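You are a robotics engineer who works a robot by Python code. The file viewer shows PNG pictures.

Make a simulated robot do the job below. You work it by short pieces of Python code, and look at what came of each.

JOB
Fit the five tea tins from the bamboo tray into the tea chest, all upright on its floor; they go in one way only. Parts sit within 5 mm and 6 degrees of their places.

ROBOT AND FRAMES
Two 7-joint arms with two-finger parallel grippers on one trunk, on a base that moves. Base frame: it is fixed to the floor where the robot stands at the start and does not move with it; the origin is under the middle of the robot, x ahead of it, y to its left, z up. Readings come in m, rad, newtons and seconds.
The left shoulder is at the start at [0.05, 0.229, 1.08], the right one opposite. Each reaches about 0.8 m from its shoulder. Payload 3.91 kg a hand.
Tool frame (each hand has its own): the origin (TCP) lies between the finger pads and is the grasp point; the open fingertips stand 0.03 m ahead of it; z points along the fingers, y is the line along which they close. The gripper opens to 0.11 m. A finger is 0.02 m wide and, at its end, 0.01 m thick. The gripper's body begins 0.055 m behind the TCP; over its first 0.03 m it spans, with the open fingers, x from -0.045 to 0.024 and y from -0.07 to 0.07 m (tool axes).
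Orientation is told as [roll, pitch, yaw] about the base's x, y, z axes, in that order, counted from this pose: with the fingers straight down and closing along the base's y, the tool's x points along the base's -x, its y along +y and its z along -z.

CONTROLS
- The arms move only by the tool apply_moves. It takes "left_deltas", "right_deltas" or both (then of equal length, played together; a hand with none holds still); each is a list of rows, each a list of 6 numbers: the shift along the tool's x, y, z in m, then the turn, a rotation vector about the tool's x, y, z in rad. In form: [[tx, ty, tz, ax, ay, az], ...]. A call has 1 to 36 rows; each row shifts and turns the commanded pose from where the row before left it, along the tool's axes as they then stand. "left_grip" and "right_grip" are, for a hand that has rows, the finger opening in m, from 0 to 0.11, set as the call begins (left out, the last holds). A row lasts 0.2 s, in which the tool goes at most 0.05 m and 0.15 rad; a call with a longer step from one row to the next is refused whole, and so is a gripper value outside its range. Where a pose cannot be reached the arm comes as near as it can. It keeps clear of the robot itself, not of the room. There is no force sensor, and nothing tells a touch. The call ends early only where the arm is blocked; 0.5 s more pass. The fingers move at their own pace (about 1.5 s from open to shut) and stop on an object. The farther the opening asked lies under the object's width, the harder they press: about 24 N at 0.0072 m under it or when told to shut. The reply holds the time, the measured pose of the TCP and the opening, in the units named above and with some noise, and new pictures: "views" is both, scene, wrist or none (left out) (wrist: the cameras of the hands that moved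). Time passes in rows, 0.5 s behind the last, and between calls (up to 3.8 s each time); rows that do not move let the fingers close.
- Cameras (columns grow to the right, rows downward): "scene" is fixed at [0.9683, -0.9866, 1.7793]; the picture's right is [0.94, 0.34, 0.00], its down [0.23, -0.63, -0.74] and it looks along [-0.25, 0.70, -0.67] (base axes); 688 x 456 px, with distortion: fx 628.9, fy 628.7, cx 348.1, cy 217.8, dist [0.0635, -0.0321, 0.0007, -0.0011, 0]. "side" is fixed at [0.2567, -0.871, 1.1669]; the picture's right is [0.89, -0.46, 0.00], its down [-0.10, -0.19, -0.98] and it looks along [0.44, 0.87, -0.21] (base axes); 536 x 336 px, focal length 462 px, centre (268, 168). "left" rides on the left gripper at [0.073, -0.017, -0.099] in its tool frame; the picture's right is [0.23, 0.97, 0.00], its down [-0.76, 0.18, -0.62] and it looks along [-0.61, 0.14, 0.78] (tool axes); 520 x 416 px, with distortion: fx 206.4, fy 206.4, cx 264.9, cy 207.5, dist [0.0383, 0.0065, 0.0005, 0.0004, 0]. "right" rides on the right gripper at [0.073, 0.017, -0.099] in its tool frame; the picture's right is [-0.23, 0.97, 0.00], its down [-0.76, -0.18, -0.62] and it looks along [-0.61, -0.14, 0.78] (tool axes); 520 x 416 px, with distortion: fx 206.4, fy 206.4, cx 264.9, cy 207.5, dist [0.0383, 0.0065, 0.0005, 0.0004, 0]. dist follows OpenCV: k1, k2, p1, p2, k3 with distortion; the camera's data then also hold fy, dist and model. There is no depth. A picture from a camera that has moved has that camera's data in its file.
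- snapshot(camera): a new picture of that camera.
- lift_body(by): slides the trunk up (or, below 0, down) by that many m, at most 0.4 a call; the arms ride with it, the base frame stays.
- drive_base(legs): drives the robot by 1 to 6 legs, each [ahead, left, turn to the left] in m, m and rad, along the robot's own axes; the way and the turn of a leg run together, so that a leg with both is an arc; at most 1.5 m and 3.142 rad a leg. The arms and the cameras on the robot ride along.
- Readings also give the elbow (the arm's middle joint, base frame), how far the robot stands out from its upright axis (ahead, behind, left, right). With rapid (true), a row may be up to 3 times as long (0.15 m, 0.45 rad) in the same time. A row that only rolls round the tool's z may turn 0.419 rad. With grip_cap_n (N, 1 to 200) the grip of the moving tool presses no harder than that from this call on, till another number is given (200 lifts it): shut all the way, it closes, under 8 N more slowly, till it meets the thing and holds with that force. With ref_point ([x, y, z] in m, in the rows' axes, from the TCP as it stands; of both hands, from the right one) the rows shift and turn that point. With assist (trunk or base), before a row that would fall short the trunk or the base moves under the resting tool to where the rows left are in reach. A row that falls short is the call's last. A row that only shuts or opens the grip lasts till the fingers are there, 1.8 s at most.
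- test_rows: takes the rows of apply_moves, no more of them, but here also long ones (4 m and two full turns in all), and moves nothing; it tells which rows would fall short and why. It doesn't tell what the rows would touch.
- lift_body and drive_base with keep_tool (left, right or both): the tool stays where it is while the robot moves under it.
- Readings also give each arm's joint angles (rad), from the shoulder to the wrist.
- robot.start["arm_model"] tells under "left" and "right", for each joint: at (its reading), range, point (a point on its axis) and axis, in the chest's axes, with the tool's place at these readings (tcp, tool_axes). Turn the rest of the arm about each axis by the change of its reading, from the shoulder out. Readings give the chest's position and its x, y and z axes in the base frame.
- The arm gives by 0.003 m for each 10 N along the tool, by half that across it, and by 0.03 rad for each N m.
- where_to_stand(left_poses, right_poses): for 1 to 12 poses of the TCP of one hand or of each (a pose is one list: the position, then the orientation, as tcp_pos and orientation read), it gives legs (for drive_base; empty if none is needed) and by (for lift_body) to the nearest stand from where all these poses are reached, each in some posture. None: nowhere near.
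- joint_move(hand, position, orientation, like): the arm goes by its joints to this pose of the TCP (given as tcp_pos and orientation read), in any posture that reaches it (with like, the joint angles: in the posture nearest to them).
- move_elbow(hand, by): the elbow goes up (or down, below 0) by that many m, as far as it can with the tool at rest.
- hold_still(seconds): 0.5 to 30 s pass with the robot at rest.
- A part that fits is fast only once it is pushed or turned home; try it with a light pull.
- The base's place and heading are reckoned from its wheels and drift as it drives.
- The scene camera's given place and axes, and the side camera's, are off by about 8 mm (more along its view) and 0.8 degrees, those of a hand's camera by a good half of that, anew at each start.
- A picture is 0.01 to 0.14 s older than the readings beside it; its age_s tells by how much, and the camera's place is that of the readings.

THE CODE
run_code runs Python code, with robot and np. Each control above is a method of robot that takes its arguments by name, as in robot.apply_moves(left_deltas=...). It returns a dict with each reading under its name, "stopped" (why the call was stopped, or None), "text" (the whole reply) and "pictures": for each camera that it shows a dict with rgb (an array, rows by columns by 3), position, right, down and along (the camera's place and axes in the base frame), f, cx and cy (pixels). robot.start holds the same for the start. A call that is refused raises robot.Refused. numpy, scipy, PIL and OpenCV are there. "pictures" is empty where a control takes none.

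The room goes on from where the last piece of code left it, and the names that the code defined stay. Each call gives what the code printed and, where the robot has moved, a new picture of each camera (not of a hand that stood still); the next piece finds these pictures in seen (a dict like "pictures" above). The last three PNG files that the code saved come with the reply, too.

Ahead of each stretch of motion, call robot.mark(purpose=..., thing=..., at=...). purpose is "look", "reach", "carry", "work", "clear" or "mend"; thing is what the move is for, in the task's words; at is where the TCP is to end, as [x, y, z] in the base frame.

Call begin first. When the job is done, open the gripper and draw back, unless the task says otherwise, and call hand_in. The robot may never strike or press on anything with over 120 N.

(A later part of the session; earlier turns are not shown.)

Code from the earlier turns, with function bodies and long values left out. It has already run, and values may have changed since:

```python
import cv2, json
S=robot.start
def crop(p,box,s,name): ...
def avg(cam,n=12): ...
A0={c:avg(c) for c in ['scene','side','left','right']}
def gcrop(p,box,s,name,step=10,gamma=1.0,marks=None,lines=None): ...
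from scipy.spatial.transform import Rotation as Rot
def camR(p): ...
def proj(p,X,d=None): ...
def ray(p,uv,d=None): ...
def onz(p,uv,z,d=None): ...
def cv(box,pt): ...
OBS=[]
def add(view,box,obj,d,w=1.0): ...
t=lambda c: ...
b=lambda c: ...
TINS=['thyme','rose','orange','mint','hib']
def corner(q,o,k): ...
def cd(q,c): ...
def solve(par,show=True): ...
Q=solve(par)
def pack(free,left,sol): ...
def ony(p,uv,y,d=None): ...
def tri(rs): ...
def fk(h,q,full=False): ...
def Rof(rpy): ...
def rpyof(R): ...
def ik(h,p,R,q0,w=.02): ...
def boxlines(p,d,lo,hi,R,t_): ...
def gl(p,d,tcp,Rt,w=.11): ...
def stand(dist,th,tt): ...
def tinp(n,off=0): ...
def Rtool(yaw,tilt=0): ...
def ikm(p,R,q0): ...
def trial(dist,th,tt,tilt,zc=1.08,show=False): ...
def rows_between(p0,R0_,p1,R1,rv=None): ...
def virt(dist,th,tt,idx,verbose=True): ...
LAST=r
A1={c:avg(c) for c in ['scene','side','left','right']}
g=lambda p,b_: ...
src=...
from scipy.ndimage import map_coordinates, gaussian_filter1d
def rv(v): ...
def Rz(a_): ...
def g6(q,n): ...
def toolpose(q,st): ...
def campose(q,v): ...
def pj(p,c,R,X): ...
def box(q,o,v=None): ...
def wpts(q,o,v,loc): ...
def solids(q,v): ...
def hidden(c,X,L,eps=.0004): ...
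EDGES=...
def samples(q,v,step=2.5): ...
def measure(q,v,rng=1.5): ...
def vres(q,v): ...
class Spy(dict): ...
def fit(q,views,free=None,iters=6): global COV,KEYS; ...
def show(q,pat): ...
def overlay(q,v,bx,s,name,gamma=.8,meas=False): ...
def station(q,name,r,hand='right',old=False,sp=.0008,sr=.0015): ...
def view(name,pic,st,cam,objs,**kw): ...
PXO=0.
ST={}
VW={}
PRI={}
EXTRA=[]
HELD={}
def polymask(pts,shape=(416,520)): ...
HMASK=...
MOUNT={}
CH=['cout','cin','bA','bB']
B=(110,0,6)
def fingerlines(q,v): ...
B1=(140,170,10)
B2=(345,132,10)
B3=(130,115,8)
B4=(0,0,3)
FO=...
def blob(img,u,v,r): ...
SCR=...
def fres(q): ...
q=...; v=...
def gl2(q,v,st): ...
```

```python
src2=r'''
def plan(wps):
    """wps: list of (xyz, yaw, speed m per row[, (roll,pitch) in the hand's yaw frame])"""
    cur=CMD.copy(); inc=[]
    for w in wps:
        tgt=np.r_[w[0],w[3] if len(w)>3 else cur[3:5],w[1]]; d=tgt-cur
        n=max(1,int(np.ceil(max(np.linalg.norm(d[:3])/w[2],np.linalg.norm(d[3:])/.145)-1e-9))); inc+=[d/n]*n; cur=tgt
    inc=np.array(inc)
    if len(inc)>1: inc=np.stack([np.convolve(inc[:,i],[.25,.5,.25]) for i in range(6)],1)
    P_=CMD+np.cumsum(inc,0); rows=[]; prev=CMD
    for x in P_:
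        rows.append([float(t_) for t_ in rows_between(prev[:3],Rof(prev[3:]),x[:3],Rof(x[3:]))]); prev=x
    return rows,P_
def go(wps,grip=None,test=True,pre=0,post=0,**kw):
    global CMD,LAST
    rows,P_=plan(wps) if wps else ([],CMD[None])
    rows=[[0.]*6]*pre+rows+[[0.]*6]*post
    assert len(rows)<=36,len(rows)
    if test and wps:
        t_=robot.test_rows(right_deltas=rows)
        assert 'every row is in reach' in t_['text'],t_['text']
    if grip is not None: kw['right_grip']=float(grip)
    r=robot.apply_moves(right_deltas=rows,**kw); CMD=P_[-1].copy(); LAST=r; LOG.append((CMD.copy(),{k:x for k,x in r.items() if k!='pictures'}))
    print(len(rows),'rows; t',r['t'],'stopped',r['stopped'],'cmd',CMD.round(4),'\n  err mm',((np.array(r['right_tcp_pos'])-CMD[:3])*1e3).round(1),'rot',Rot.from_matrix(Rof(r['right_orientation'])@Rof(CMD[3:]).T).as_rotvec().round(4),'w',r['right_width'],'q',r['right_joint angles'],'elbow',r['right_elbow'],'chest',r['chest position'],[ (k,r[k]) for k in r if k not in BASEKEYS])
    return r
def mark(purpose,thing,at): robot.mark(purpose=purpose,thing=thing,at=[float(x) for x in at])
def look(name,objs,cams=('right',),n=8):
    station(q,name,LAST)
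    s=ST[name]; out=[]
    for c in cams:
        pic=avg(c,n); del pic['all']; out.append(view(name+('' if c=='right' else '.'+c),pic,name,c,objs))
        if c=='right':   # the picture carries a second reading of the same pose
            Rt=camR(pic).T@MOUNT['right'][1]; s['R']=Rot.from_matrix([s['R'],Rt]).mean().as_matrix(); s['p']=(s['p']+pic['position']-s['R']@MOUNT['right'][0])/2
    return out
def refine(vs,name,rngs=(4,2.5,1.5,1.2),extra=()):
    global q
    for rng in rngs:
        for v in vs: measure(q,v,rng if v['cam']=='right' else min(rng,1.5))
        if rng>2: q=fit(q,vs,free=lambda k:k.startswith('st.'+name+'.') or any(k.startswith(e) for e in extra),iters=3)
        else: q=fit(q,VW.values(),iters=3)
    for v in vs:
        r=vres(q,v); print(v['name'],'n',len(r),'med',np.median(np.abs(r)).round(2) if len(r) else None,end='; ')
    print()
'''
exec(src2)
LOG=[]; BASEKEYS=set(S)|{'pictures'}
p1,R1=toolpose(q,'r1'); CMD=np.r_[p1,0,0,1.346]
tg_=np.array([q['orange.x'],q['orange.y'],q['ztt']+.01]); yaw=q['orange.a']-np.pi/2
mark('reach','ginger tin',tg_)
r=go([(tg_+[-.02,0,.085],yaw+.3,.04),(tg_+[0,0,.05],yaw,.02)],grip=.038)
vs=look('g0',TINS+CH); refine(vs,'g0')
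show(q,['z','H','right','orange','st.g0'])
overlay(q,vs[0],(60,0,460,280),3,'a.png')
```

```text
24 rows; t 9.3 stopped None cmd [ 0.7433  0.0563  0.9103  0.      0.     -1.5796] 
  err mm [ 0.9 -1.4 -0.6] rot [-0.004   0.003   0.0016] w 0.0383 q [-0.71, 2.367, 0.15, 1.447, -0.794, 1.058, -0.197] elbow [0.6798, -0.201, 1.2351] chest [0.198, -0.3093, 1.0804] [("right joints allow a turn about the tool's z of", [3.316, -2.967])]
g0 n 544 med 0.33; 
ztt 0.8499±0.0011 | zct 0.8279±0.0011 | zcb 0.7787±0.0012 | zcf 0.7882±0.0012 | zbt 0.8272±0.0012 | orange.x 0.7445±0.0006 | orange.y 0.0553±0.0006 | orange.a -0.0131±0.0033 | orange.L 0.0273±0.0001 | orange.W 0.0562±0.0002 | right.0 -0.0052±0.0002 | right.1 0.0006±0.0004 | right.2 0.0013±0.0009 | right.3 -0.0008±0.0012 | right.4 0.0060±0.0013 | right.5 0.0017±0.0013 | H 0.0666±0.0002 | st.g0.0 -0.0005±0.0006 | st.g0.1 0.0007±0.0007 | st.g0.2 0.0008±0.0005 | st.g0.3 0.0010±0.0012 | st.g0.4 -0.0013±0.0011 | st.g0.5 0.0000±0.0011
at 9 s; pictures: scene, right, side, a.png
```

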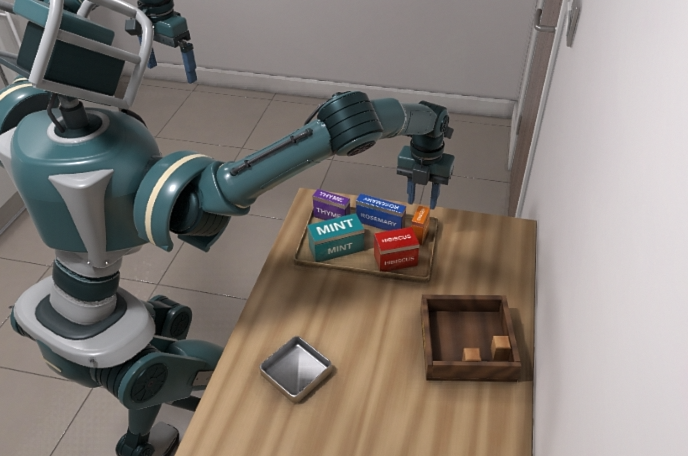

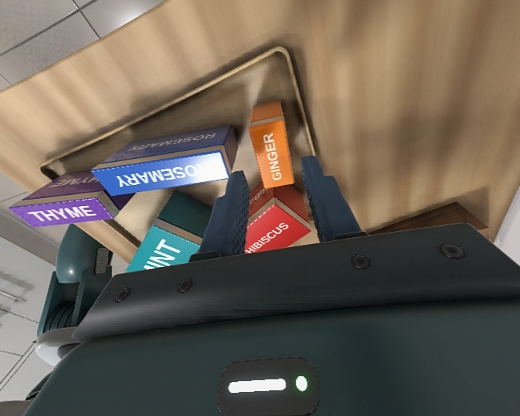

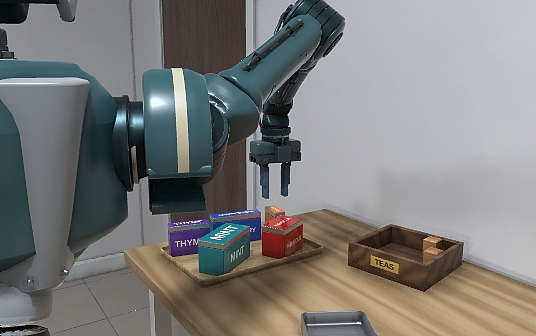

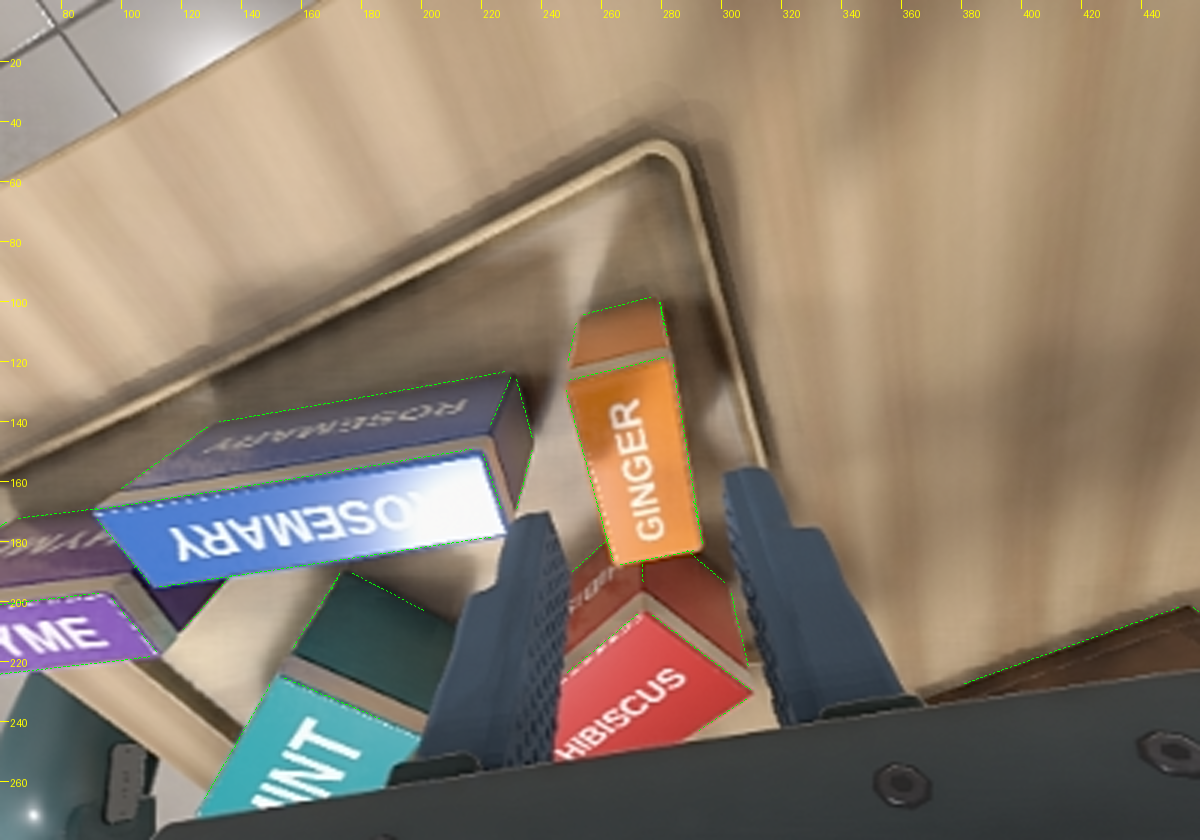

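```python
def offs(st):
    p,R=toolpose(q,st); return p-CMD[:3],Rot.from_matrix(R@Rof(CMD[3:]).T).as_rotvec()
o,ro=offs('g0'); print(o,ro)
tg_=np.array([q['orange.x'],q['orange.y'],q['ztt']+.01])-o; yaw=q['orange.a']-np.pi/2-ro[2]
r=go([(tg_,yaw,.018)])
r=go([],grip=0.,post=1)
def held(o,on,st,ysig=.0006):
    """new in-hand instance o, from instance `on` as it stands at station st"""
    c,R,h=box(q,on); p,Rt=toolpose(q,st); loc=Rt.T@(c-p); Rl=Rt.T@R
    Rn=np.round(Rl); HELD[o]=Rn; d=Rot.from_matrix(Rl@Rn.T).as_rotvec(); print('in hand',loc.round(4),d.round(4))
    for i,(m,s) in enumerate([(loc[0],.0015),(0,ysig),(loc[2],.0015),(0,.004),(d[1],.012),(0,.004)]): q[f'{o}.{i}']=m; PRI[f'{o}.{i}']=(m,s)
REST=[t_ for t_ in TINS if t_!='orange']
vs=look('g1',REST+CH+['orange@h']); held('orange@h','orange','g1'); refine(vs,'g1',extra=['orange@h'])
show(q,['z','H','orange','st.g1'])
overlay(q,vs[0],(140,60,400,270),5,'a.png')
```

```text
[ 0.00102684 -0.00025768  0.0002675 ] [-0.00127282  0.00182475  0.00216805]
5 rows; t 10.6 stopped None cmd [ 0.7435  0.0556  0.8596  0.      0.     -1.586 ] 
  err mm [ 0.7 -1.1 -0.8] rot [-0.004   0.0031  0.002 ] w 0.0383 q [-0.829, 2.36, 0.157, 1.452, -0.812, 0.942, -0.178] elbow [0.6827, -0.1893, 1.2151] chest [0.198, -0.3092, 1.0804] [("right joints allow a turn about the tool's z of", [3.316, -2.967])]
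1 rows; t 11.1 stopped None cmd [ 0.7435  0.0556  0.8596  0.      0.     -1.586 ] 
  err mm [ 0.8 -1.  -0.7] rot [-0.004   0.0011  0.002 ] w 0.0267 q [-0.827, 2.36, 0.157, 1.452, -0.812, 0.941, -0.178] elbow [0.6827, -0.1893, 1.2151] chest [0.198, -0.3093, 1.0804] [("right joints allow a turn about the tool's z of", [3.316, -2.967])]
in hand [0.0009 0.0004 0.0093] [-0.0029  0.0015  0.0001]
g1 n 459 med 0.28; 
ztt 0.8502±0.0009 | zct 0.8282±0.0009 | zcb 0.7790±0.0010 | zcf 0.7885±0.0010 | zbt 0.8275±0.0010 | orange.x 0.7444±0.0005 | orange.y 0.0550±0.0005 | orange.a -0.0128±0.0033 | orange.L 0.0273±0.0001 | orange.W 0.0561±0.0002 | H 0.0666±0.0002 | st.g1.0 0.0001±0.0005 | st.g1.1 0.0006±0.0005 | st.g1.2 -0.0003±0.0005 | st.g1.3 0.0005±0.0012 | st.g1.4 0.0020±0.0012 | st.g1.5 -0.0011±0.0010 | orange@h.0 0.0002±0.0004 | orange@h.1 0.0004±0.0001 | orange@h.2 0.0089±0.0008 | orange@h.3 -0.0016±0.0021 | orange@h.4 -0.0031±0.0024 | orange@h.5 -0.0011±0.0026
at 11 s; pictures: scene, right, side, a.png
```

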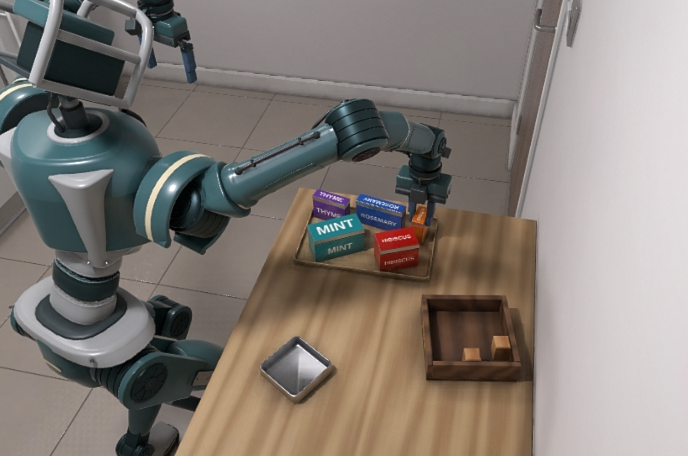

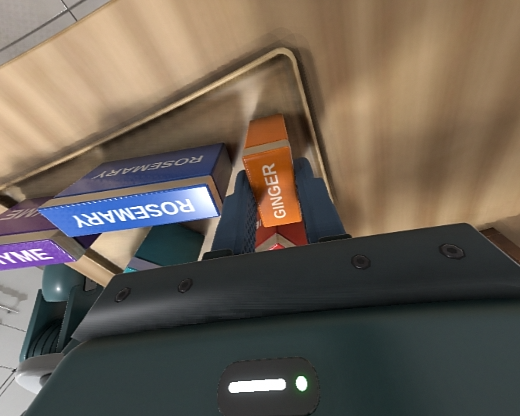

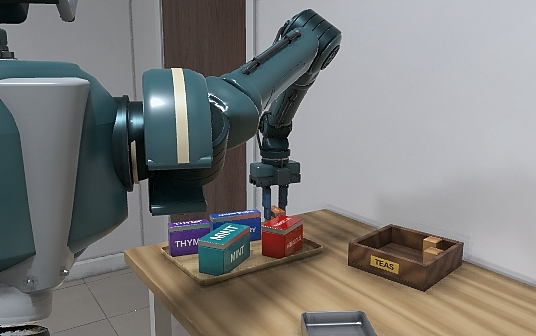

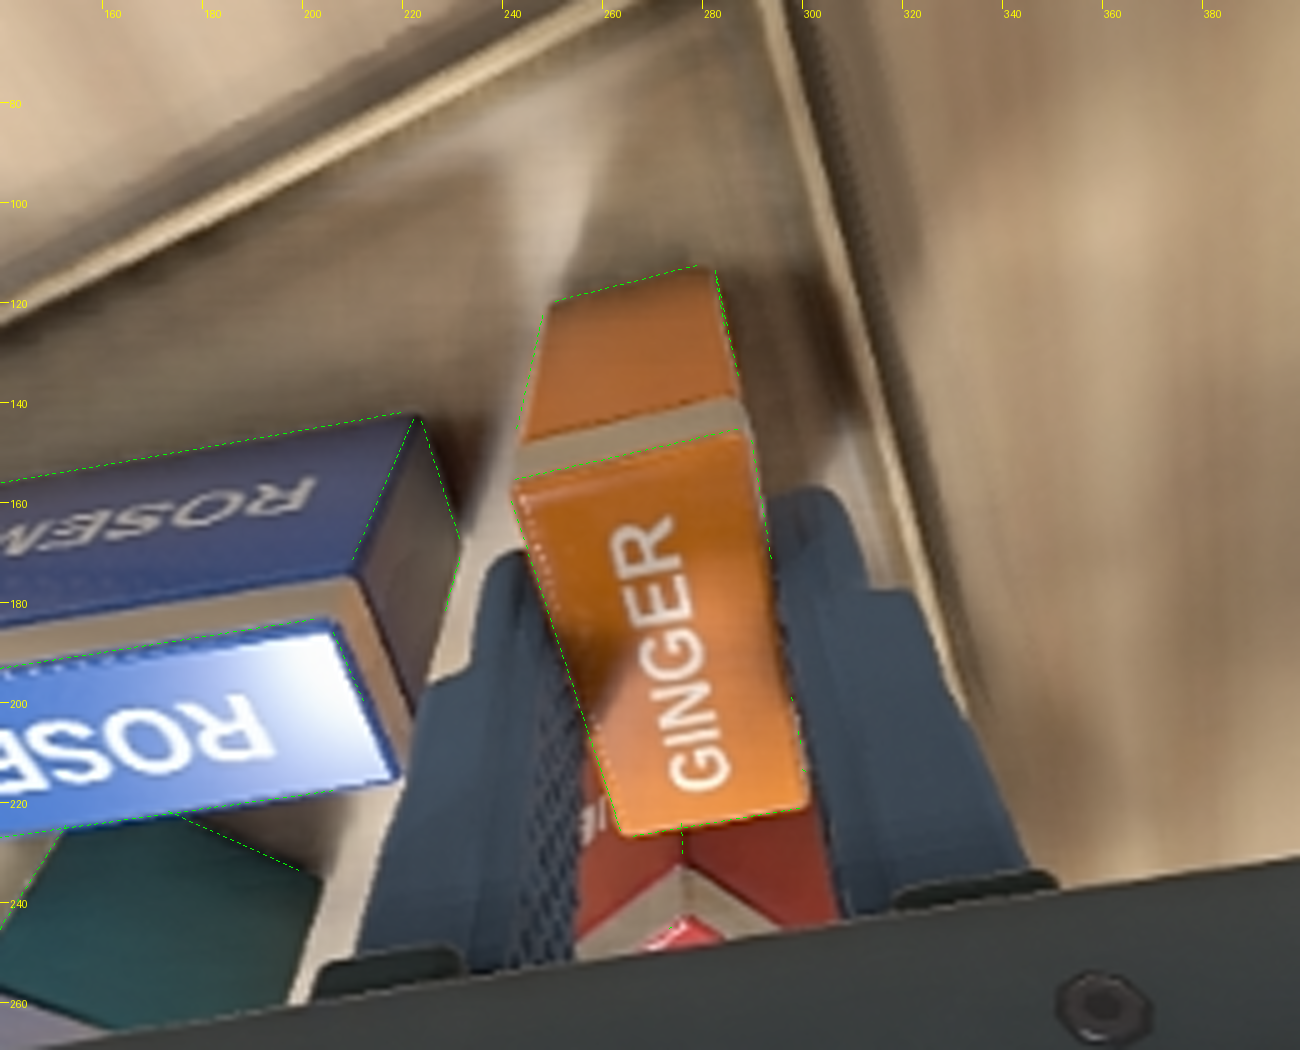

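```python
def chestpt(u,v): return np.array([q['cout.x'],q['cout.y']])+Rz(q['cout.a'])[:2,:2]@[u,v]
def inchest(o,v,z=-1):
    """corners of o at level z in chest axes"""
    X=wpts(q,o,v,np.array([(-1,-1,z),(1,-1,z),(1,1,z),(-1,1,z)],float)); return (X-[q['cout.x'],q['cout.y'],0])@Rz(q['cout.a'])
def tcp_for(o,u,v,zbot,yaw):
    R=Rof([0,0,yaw]); return np.r_[chestpt(u,v),zbot+q['H']]-R@g6(q,o)[:3]
o,ro=offs('g1')
yaw=q['cout.a']; hov=tcp_for('orange@h',.0436,-.058,q['zct']+.012,yaw)-o; print(hov)
mark('carry','ginger tin',tcp_for('orange@h',.0436,-.058,q['zcf'],yaw))
p0=CMD[:3].copy(); up=np.r_[p0[:2],.95]
r=go([(up,CMD[5],.03),(np.r_[hov[:2]+[-.012,.016],.94],yaw-.1,.04),(hov,yaw-ro[2],.015)])
vs=look('g2',REST+CH+['orange@h'],cams=('right','scene','side'))
for v in vs[1:]: v['skip']=REST
refine(vs,'g2',extra=['orange@h'])
show(q,['z','H','orange@','st.g2','cout','cin','b','right'])
print(inchest('orange@h',vs[0]).round(4))
overlay(q,vs[0],(120,0,460,270),4,'a.png',gamma=.6)
overlay(q,vs[1],(410,270,560,390),8,'b.png',gamma=.6)
overlay(q,vs[2],(340,170,480,298),8,'c.png',gamma=.6)
```

```text
[ 0.97102338 -0.24481983  0.91643416]
22 rows; t 16.0 stopped None cmd [ 0.971  -0.2448  0.9164  0.      0.      0.3316] 
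  err mm [ 0.9 -0.6 -1.3] rot [ 0.0022  0.0029 -0.0056] w 0.0266 q [0.468, 1.871, -0.874, 1.072, -1.14, 1.377, -2.857] elbow [0.7225, -0.4035, 1.1558] chest [0.1981, -0.3092, 1.08] [("right joints allow a turn about the tool's z of", [6.283, -0.175])]
g2 n 719 med 0.26; g2.scene n 231 med 0.33; g2.side n 271 med 0.3; 
ztt 0.8503±0.0008 | zct 0.8284±0.0008 | zcb 0.7794±0.0009 | zcf 0.7895±0.0009 | zbt 0.8272±0.0009 | cout.x 0.9107±0.0005 | cout.y -0.2044±0.0005 | cout.a 0.3334±0.0015 | cout.L 0.1665±0.0003 | cout.W 0.1660±0.0003 | cin.L 0.1464±0.0003 | cin.W 0.1459±0.0003 | bA.L 0.0272±0.0002 | bA.W 0.0280±0.0001 | bB.L 0.0278±0.0001 | bB.W 0.0261±0.0001 | right.0 -0.0051±0.0002 | right.1 0.0007±0.0004 | right.2 0.0012±0.0007 | right.3 -0.0006±0.0010 | right.4 0.0074±0.0011 | right.5 0.0011±0.0011 | H 0.0665±0.0001 | bA.u 0.0580±0.0002 | bA.v -0.0291±0.0001 | bB.u 0.0003±0.0001 | bB.v -0.0571±0.0001 | orange@h.0 -0.0002±0.0003 | orange@h.1 0.0004±0.0001 | orange@h.2 0.0095±0.0007 | orange@h.3 -0.0007±0.0016 | orange@h.4 -0.0006±0.0018 | orange@h.5 -0.0007±0.0022 | st.g2.0 0.0006±0.0006 | st.g2.1 0.0000±0.0006 | st.g2.2 0.0002±0.0004 | st.g2.3 0.0007±0.0012 | st.g2.4 0.0000±0.0012 | st.g2.5 -0.0016±0.0011
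[[ 0.0725 -0.0723  0.839 ]
 [ 0.0727 -0.045   0.8391]
 [ 0.0167 -0.0446  0.8392]
 [ 0.0165 -0.0719  0.8392]]
at 16 s; pictures: scene, right, side, a.png, b.png, c.png
```

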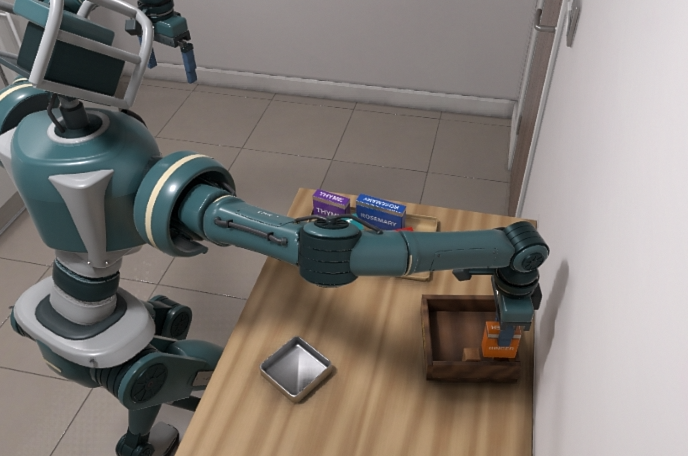

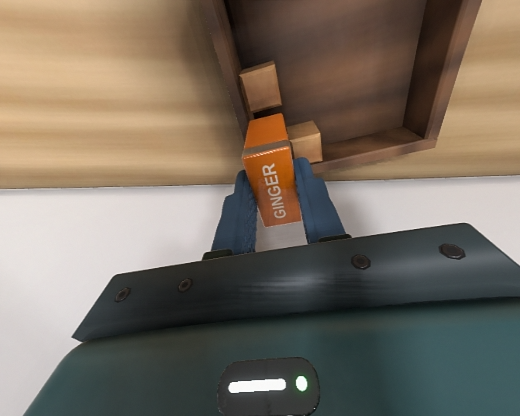

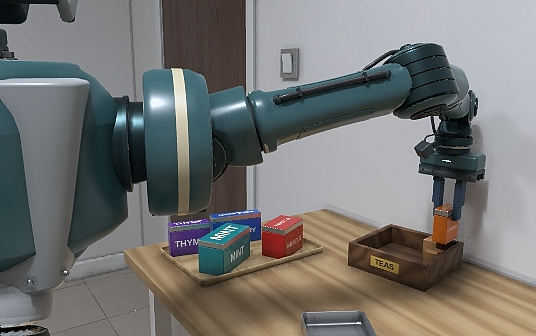

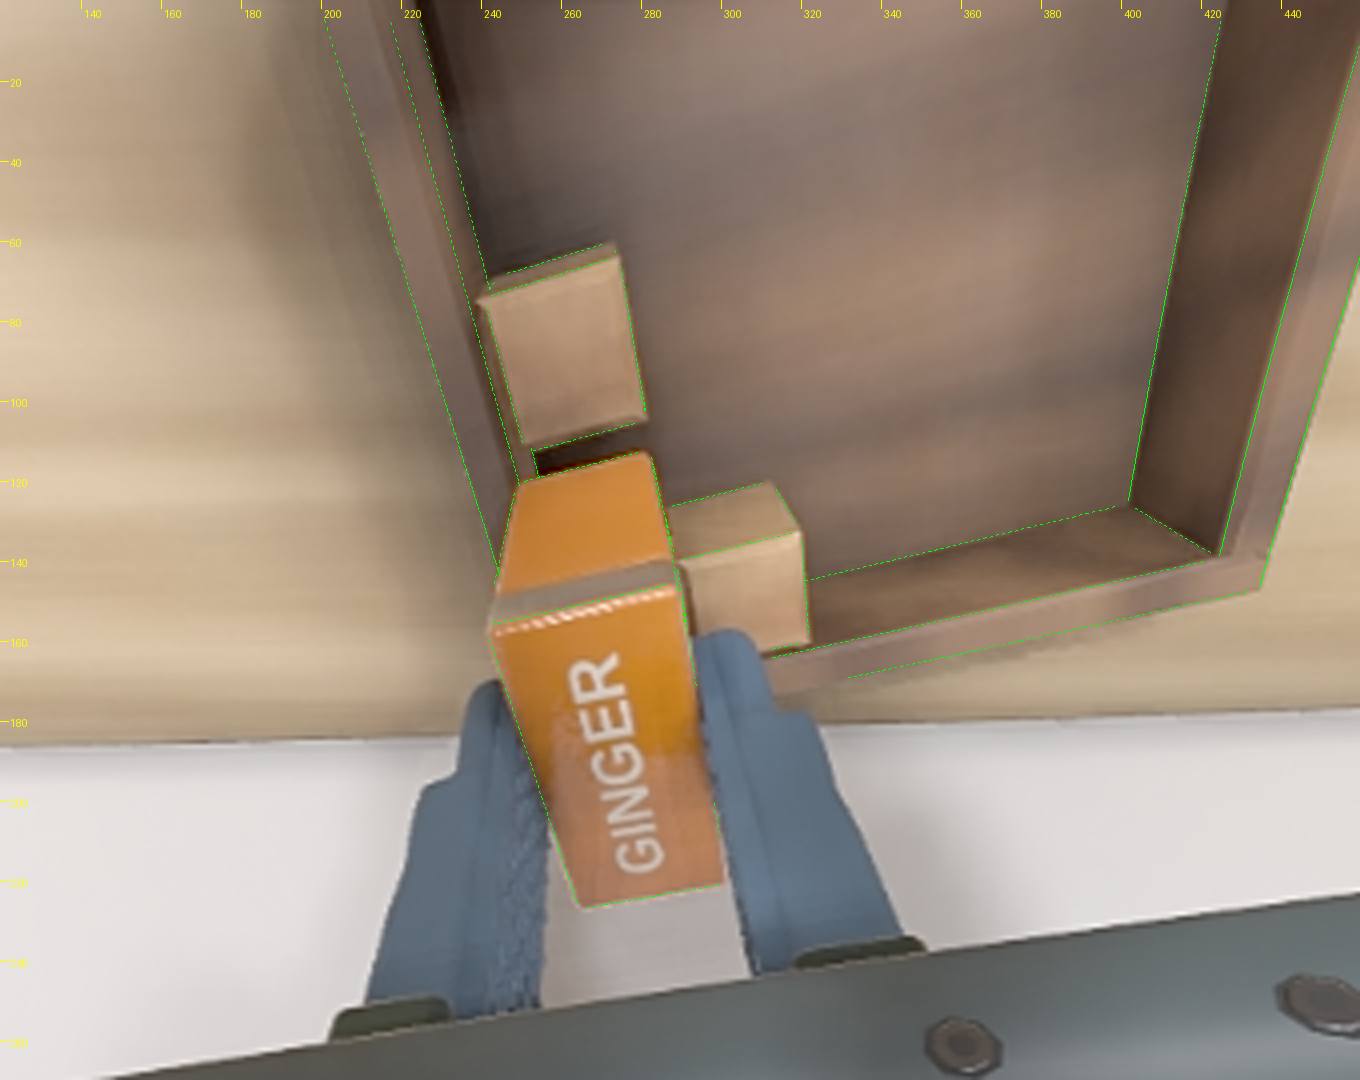

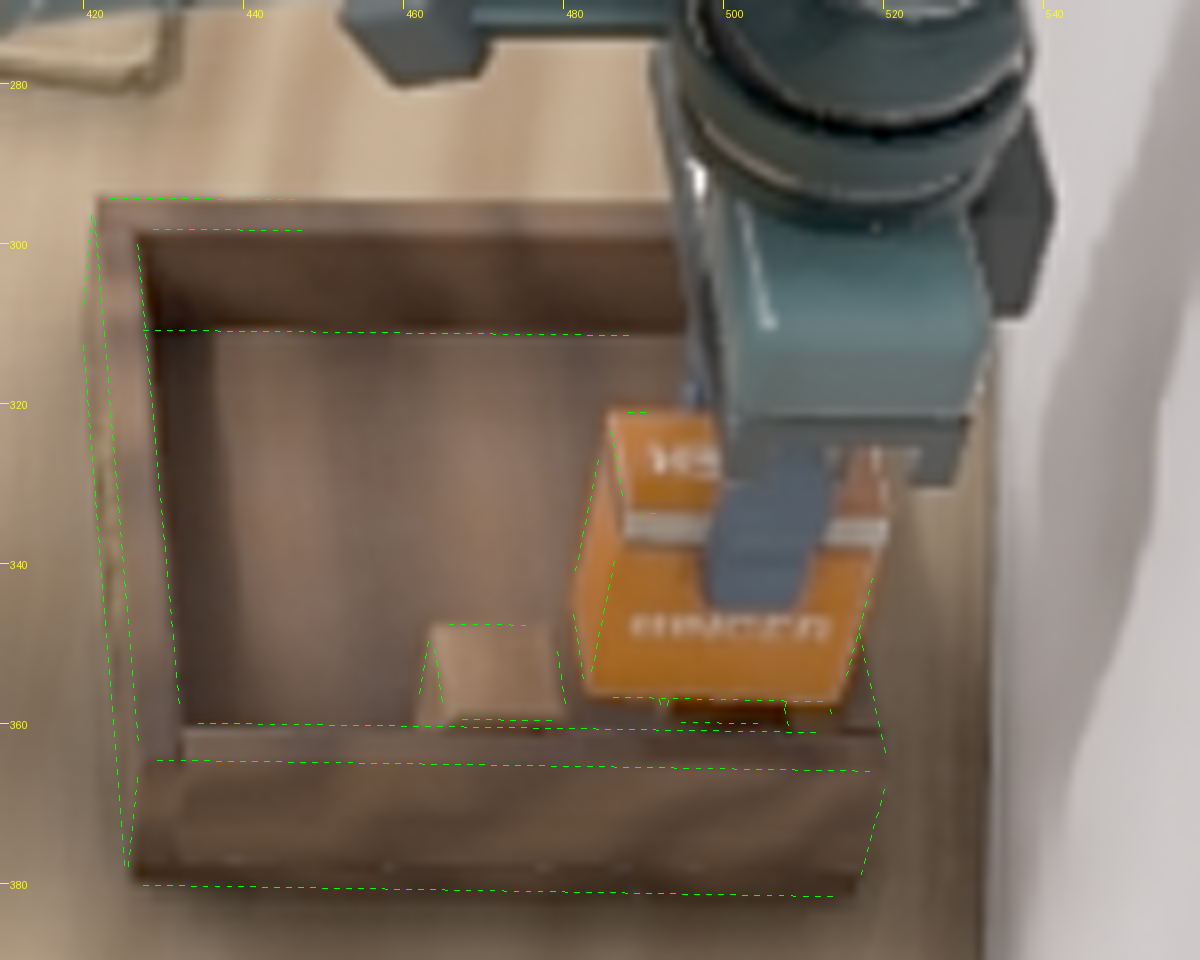

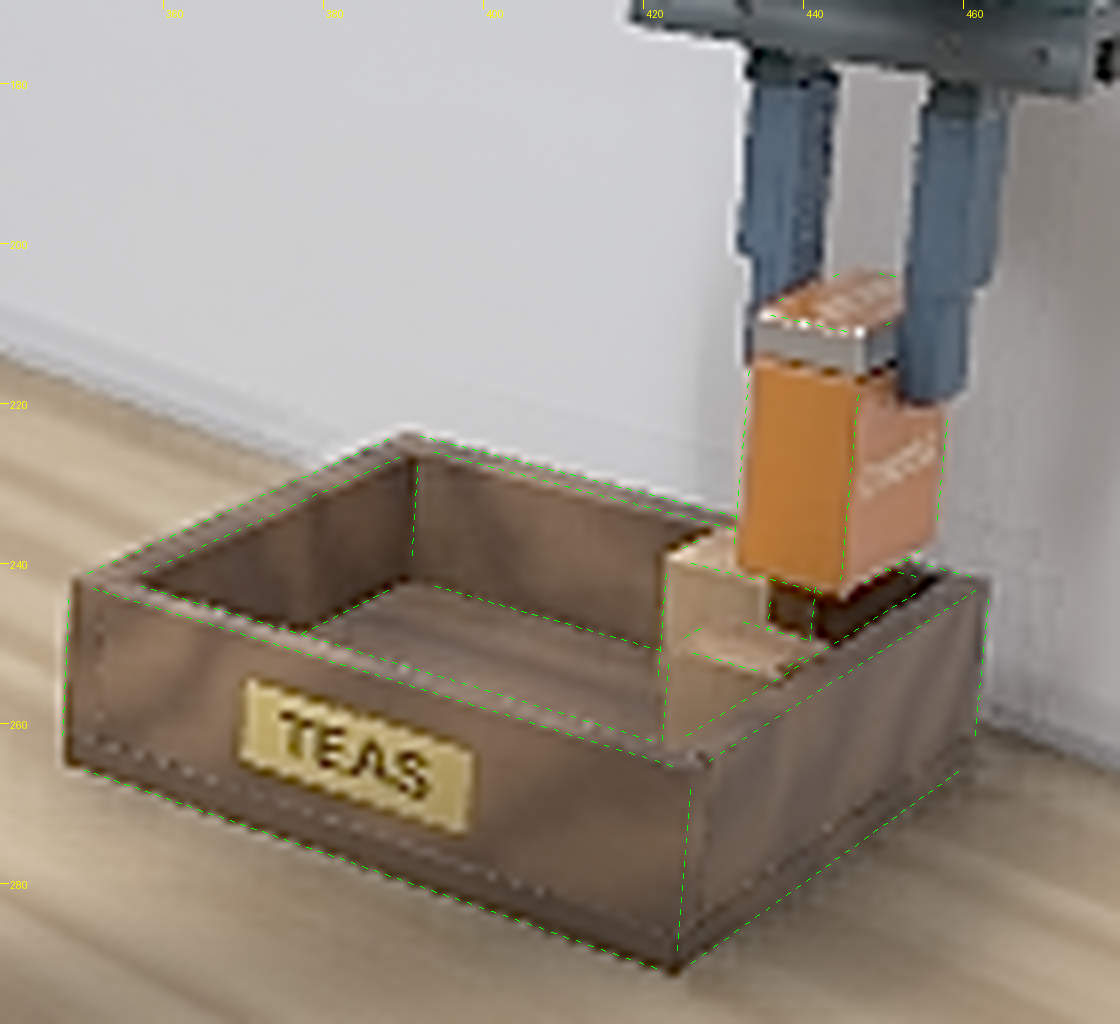

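```python
def correct(o,v,u_t,v_t):
    """command that puts the held tin's foot on (u_t,v_t), square to the chest; also its foot's height"""
    X=inchest(o,v); c=X.mean(0); e=X[1]-X[0]; ang=(np.arctan2(e[1],e[0])+np.pi/4)%(np.pi/2)-np.pi/4
    p,Rt=toolpose(q,v['st']); foot=np.r_[chestpt(c[0],c[1]),c[2]]
    d=np.r_[chestpt(u_t,v_t),c[2]]-(p+Rz(-ang)@(foot-p))
    print('foot',c.round(4),'ang',round(ang,4),'shift mm',(d*1e3).round(1))
    return CMD[:3]+d,CMD[5]-ang,c[2]
p,yaw,zb=correct('orange@h',vs[0],.0437,-.058)
r=go([(p-[0,0,.004],yaw,.01),(p+[0,0,q['zct']-.008-zb],yaw,.006)])
vs=look('g3',CH+['orange@h']); refine(vs,'g3',extra=['orange@h'])
show(q,['orange@','st.g3']); print(inchest('orange@h',vs[0]).round(4))
overlay(q,vs[0],(180,20,380,240),5,'a.png',gamma=.6)
```

```text
foot [ 0.0446 -0.0585  0.8391] ang -0.0072 shift mm [-1.   0.2  0. ]
6 rows; t 17.3 stopped None cmd [ 0.97   -0.2447  0.8977  0.      0.      0.3387] 
  err mm [ 0.8 -2.1  0.3] rot [ 0.0056  0.0051 -0.0027] w 0.0266 q [0.475, 1.861, -0.923, 1.082, -1.124, 1.332, -2.869] elbow [0.7209, -0.4021, 1.1485] chest [0.1981, -0.3091, 1.08] [("right joints allow a turn about the tool's z of", [6.283, -0.175])]
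g3 n 783 med 0.25; 
orange@h.0 -0.0004±0.0003 | orange@h.1 0.0004±0.0001 | orange@h.2 0.0096±0.0007 | orange@h.3 -0.0004±0.0014 | orange@h.4 -0.0009±0.0016 | orange@h.5 -0.0011±0.0021 | st.g3.0 0.0003±0.0005 | st.g3.1 0.0004±0.0005 | st.g3.2 -0.0001±0.0004 | st.g3.3 -0.0010±0.0012 | st.g3.4 -0.0009±0.0012 | st.g3.5 -0.0019±0.0010
[[ 0.0712 -0.0722  0.8216]
 [ 0.0711 -0.0449  0.8218]
 [ 0.0152 -0.0451  0.8219]
 [ 0.0153 -0.0724  0.8217]]
at 17 s; pictures: scene, right, side, a.png
```

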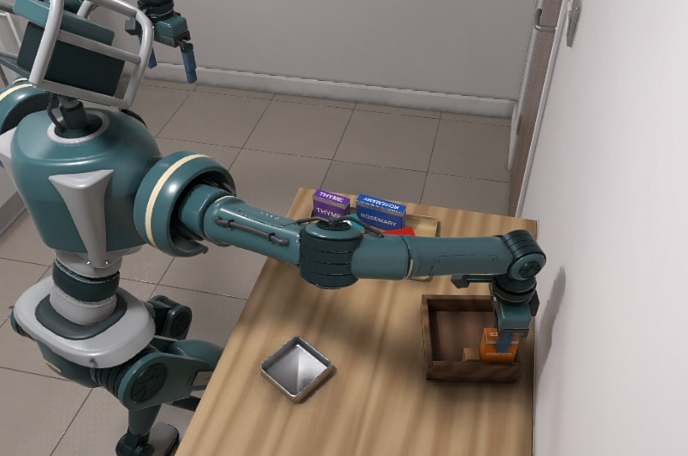

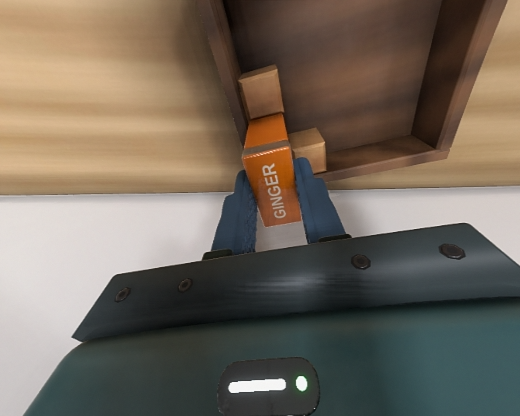

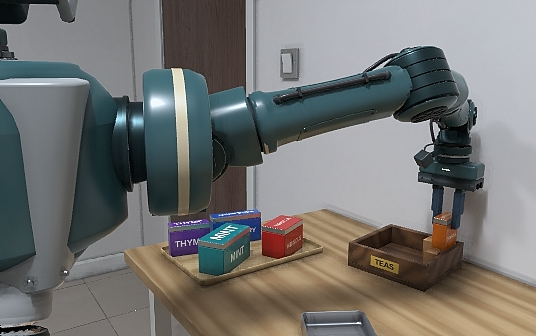

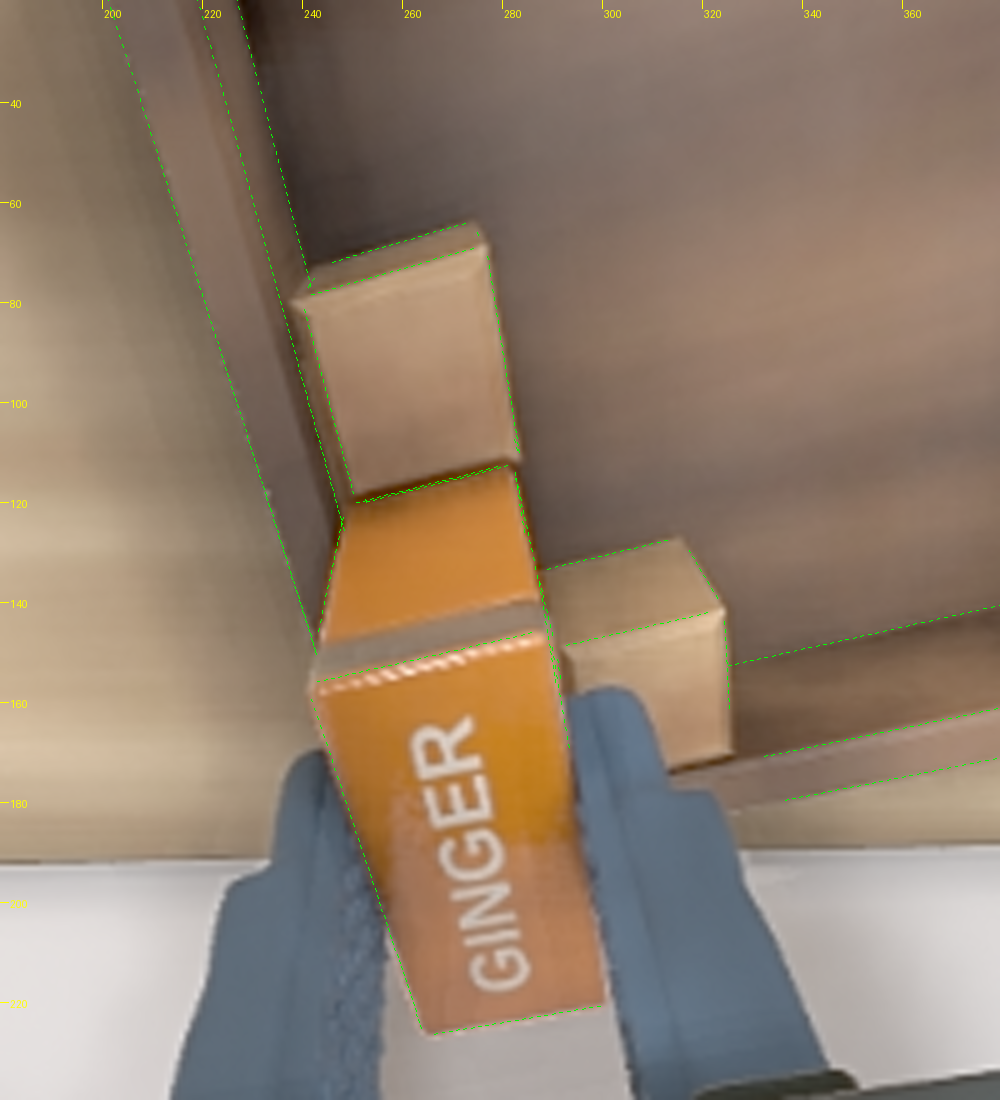

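```python
p,yaw,zb=correct('orange@h',vs[0],.0436,-.0582)
r=go([(p+[0,0,q['zcf']-.0007-zb],CMD[5],.009)])
vs=look('g4',CH+['orange@h']); refine(vs,'g4',extra=[])
show(q,['orange@','st.g4','z']); print(inchest('orange@h',vs[0]).round(4))
overlay(q,vs[0],(180,20,380,240),5,'a.png',gamma=.6)
```

```text
foot [ 0.0432 -0.0587  0.8218] ang 0.0033 shift mm [0.2 0.6 0. ]
6 rows; t 18.8 stopped None cmd [ 0.9702 -0.2441  0.8651  0.      0.      0.3387] 
  err mm [ 1.4 -1.2  0.6] rot [-0.0003  0.0009  0.0003] w 0.0266 q [0.466, 1.82, -0.976, 1.079, -1.121, 1.26, -2.868] elbow [0.7265, -0.3985, 1.1412] chest [0.1978, -0.3092, 1.08] [("right joints allow a turn about the tool's z of", [6.283, -0.175])]
g4 n 729 med 0.22; 
ztt 0.8505±0.0008 | zct 0.8285±0.0008 | zcb 0.7797±0.0008 | zcf 0.7902±0.0008 | zbt 0.8276±0.0008 | orange@h.0 -0.0004±0.0003 | orange@h.1 0.0004±0.0001 | orange@h.2 0.0096±0.0007 | orange@h.3 -0.0009±0.0013 | orange@h.4 0.0000±0.0015 | orange@h.5 -0.0015±0.0020 | st.g4.0 -0.0003±0.0004 | st.g4.1 -0.0006±0.0004 | st.g4.2 0.0001±0.0004 | st.g4.3 0.0011±0.0011 | st.g4.4 -0.0001±0.0012 | st.g4.5 -0.0009±0.0009
[[ 0.0717 -0.0723  0.7895]
 [ 0.0716 -0.0449  0.7896]
 [ 0.0157 -0.0451  0.7897]
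 [ 0.0158 -0.0725  0.7897]]
at 19 s; pictures: scene, right, side, a.png
```

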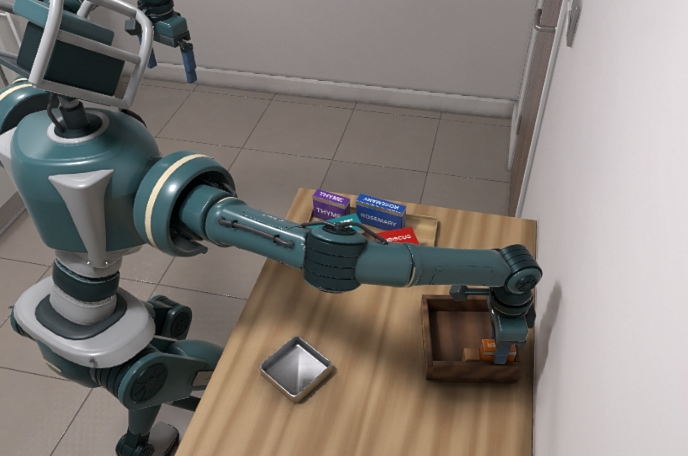

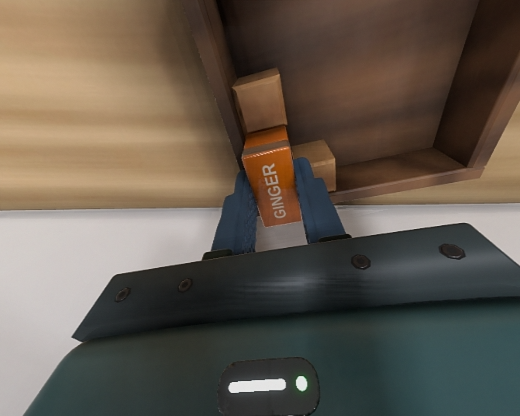

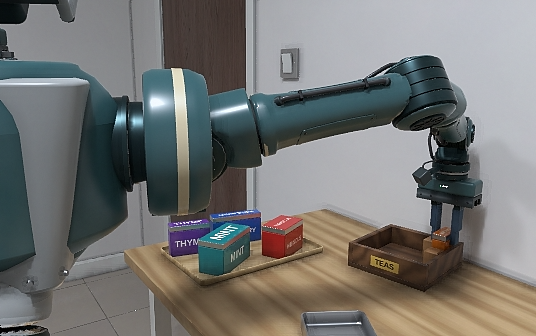

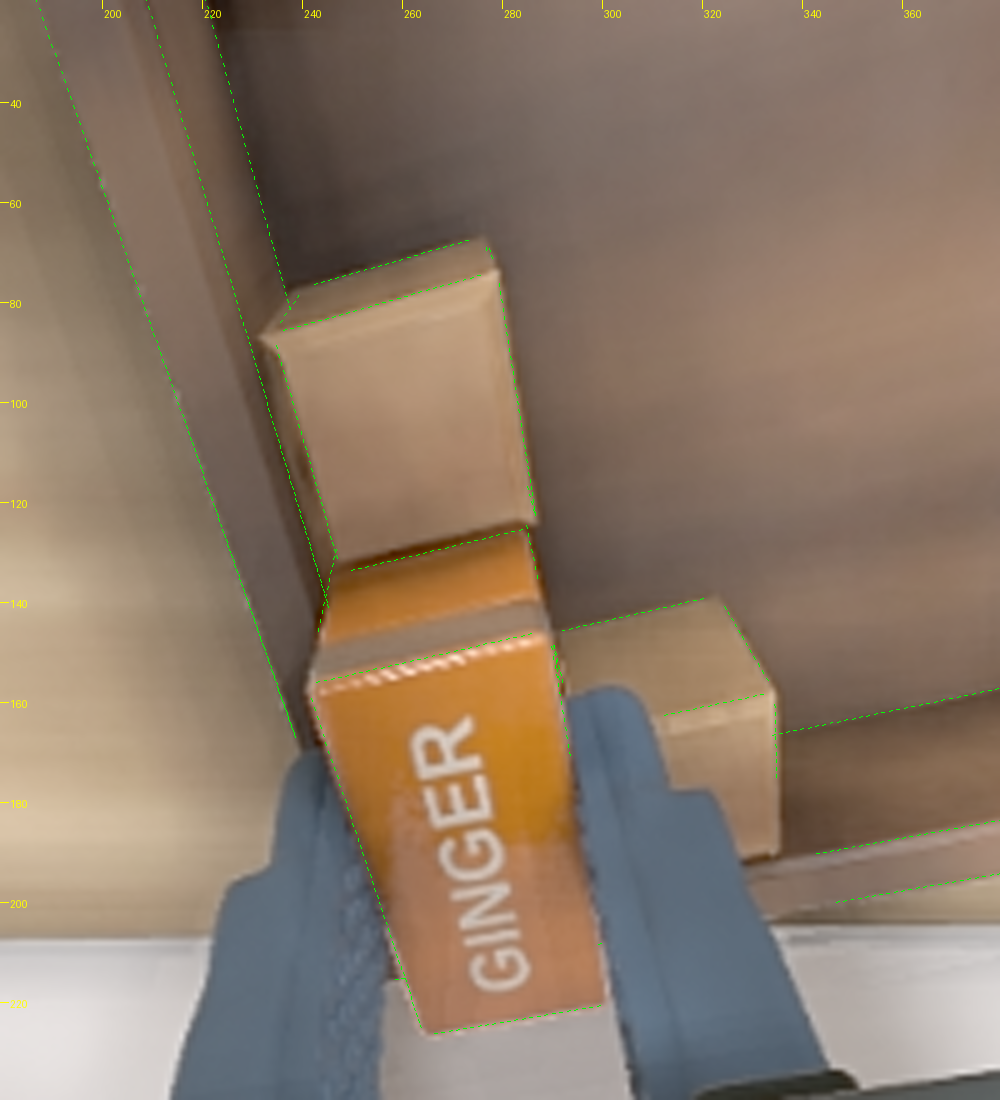

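```python
def placed(o,on,v):
    c,R,h=box(q,on,v); q[o+'.x'],q[o+'.y'],q[o+'.a']=float(c[0]),float(c[1]),float(np.arctan2(R[1,0],R[0,0]))
    for k,s in(('.x',.003),('.y',.003),('.a',.05)): PRI[o+k]=(q[o+k],s)
placed('orange@c','orange@h',vs[0]); IN=['orange@c']
mark('clear','ginger tin',CMD[:3]+[0,0,.05])
r=go([],grip=.04,post=1)
tg_=np.array([q['hib.x'],q['hib.y'],q['ztt']+.01])-[.001,-.0004,0]; yaw=q['hib.a']
mark('reach','hibiscus tin',tg_)
r=go([(CMD[:3]+[0,0,.06],CMD[5],.025),(tg_+[.02,-.016,.065],yaw,.045),(tg_+[0,0,.05],yaw,.02)],grip=.074)
vs=look('h0',REST+CH+IN); refine(vs,'h0')
v=view('h0.scene',avg('scene'),'h0','scene',CH+IN); refine([v],'none',rngs=(1.5,1.2))
show(q,['z','hib','st.h0','orange@c']); print(inchest('orange@c',v).round(4))
overlay(q,vs[0],(60,0,460,280),3,'a.png')
overlay(q,v,(410,280,540,390),8,'b.png',gamma=.6)
```

```text
1 rows; t 19.4 stopped None cmd [ 0.9702 -0.2441  0.8651  0.      0.      0.3387] 
  err mm [ 1.  -1.7 -0.6] rot [-0.0003  0.0009  0.0003] w 0.0396 q [0.466, 1.82, -0.981, 1.082, -1.119, 1.255, -2.866] elbow [0.7265, -0.3985, 1.1412] chest [0.198, -0.3092, 1.0799] [("right joints allow a turn about the tool's z of", [6.283, -0.175])]
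14 rows; t 22.7 stopped None cmd [ 0.7146 -0.0374  0.9105  0.      0.      0.5827] 
  err mm [ 1.3 -1.5 -0.7] rot [-0.0005  0.0008 -0.0057] w 0.0739 q [-0.304, 1.887, 0.145, 1.866, -1.323, 1.325, -2.039] elbow [0.7296, -0.3287, 1.1685] chest [0.1981, -0.3092, 1.08] [("right joints allow a turn about the tool's z of", [5.411, -0.873])]
h0 n 953 med 0.27; 
h0.scene n 352 med 0.29; 
ztt 0.8506±0.0008 | zct 0.8286±0.0008 | zcb 0.7799±0.0008 | zcf 0.7903±0.0008 | zbt 0.8275±0.0008 | hib.x 0.7155±0.0003 | hib.y -0.0379±0.0003 | hib.a 0.5847±0.0020 | hib.L 0.0847±0.0002 | hib.W 0.0560±0.0001 | orange@c.x 0.9713±0.0005 | orange@c.y -0.2457±0.0004 | orange@c.a 1.8931±0.0085 | st.h0.0 -0.0003±0.0004 | st.h0.1 -0.0000±0.0003 | st.h0.2 0.0002±0.0003 | st.h0.3 0.0017±0.0009 | st.h0.4 -0.0004±0.0009 | st.h0.5 0.0038±0.0007
[[ 0.0713 -0.073   0.7903]
 [ 0.0716 -0.0456  0.7903]
 [ 0.0158 -0.0449  0.7903]
 [ 0.0154 -0.0723  0.7903]]
at 23 s; pictures: scene, right, side, a.png, b.png
```

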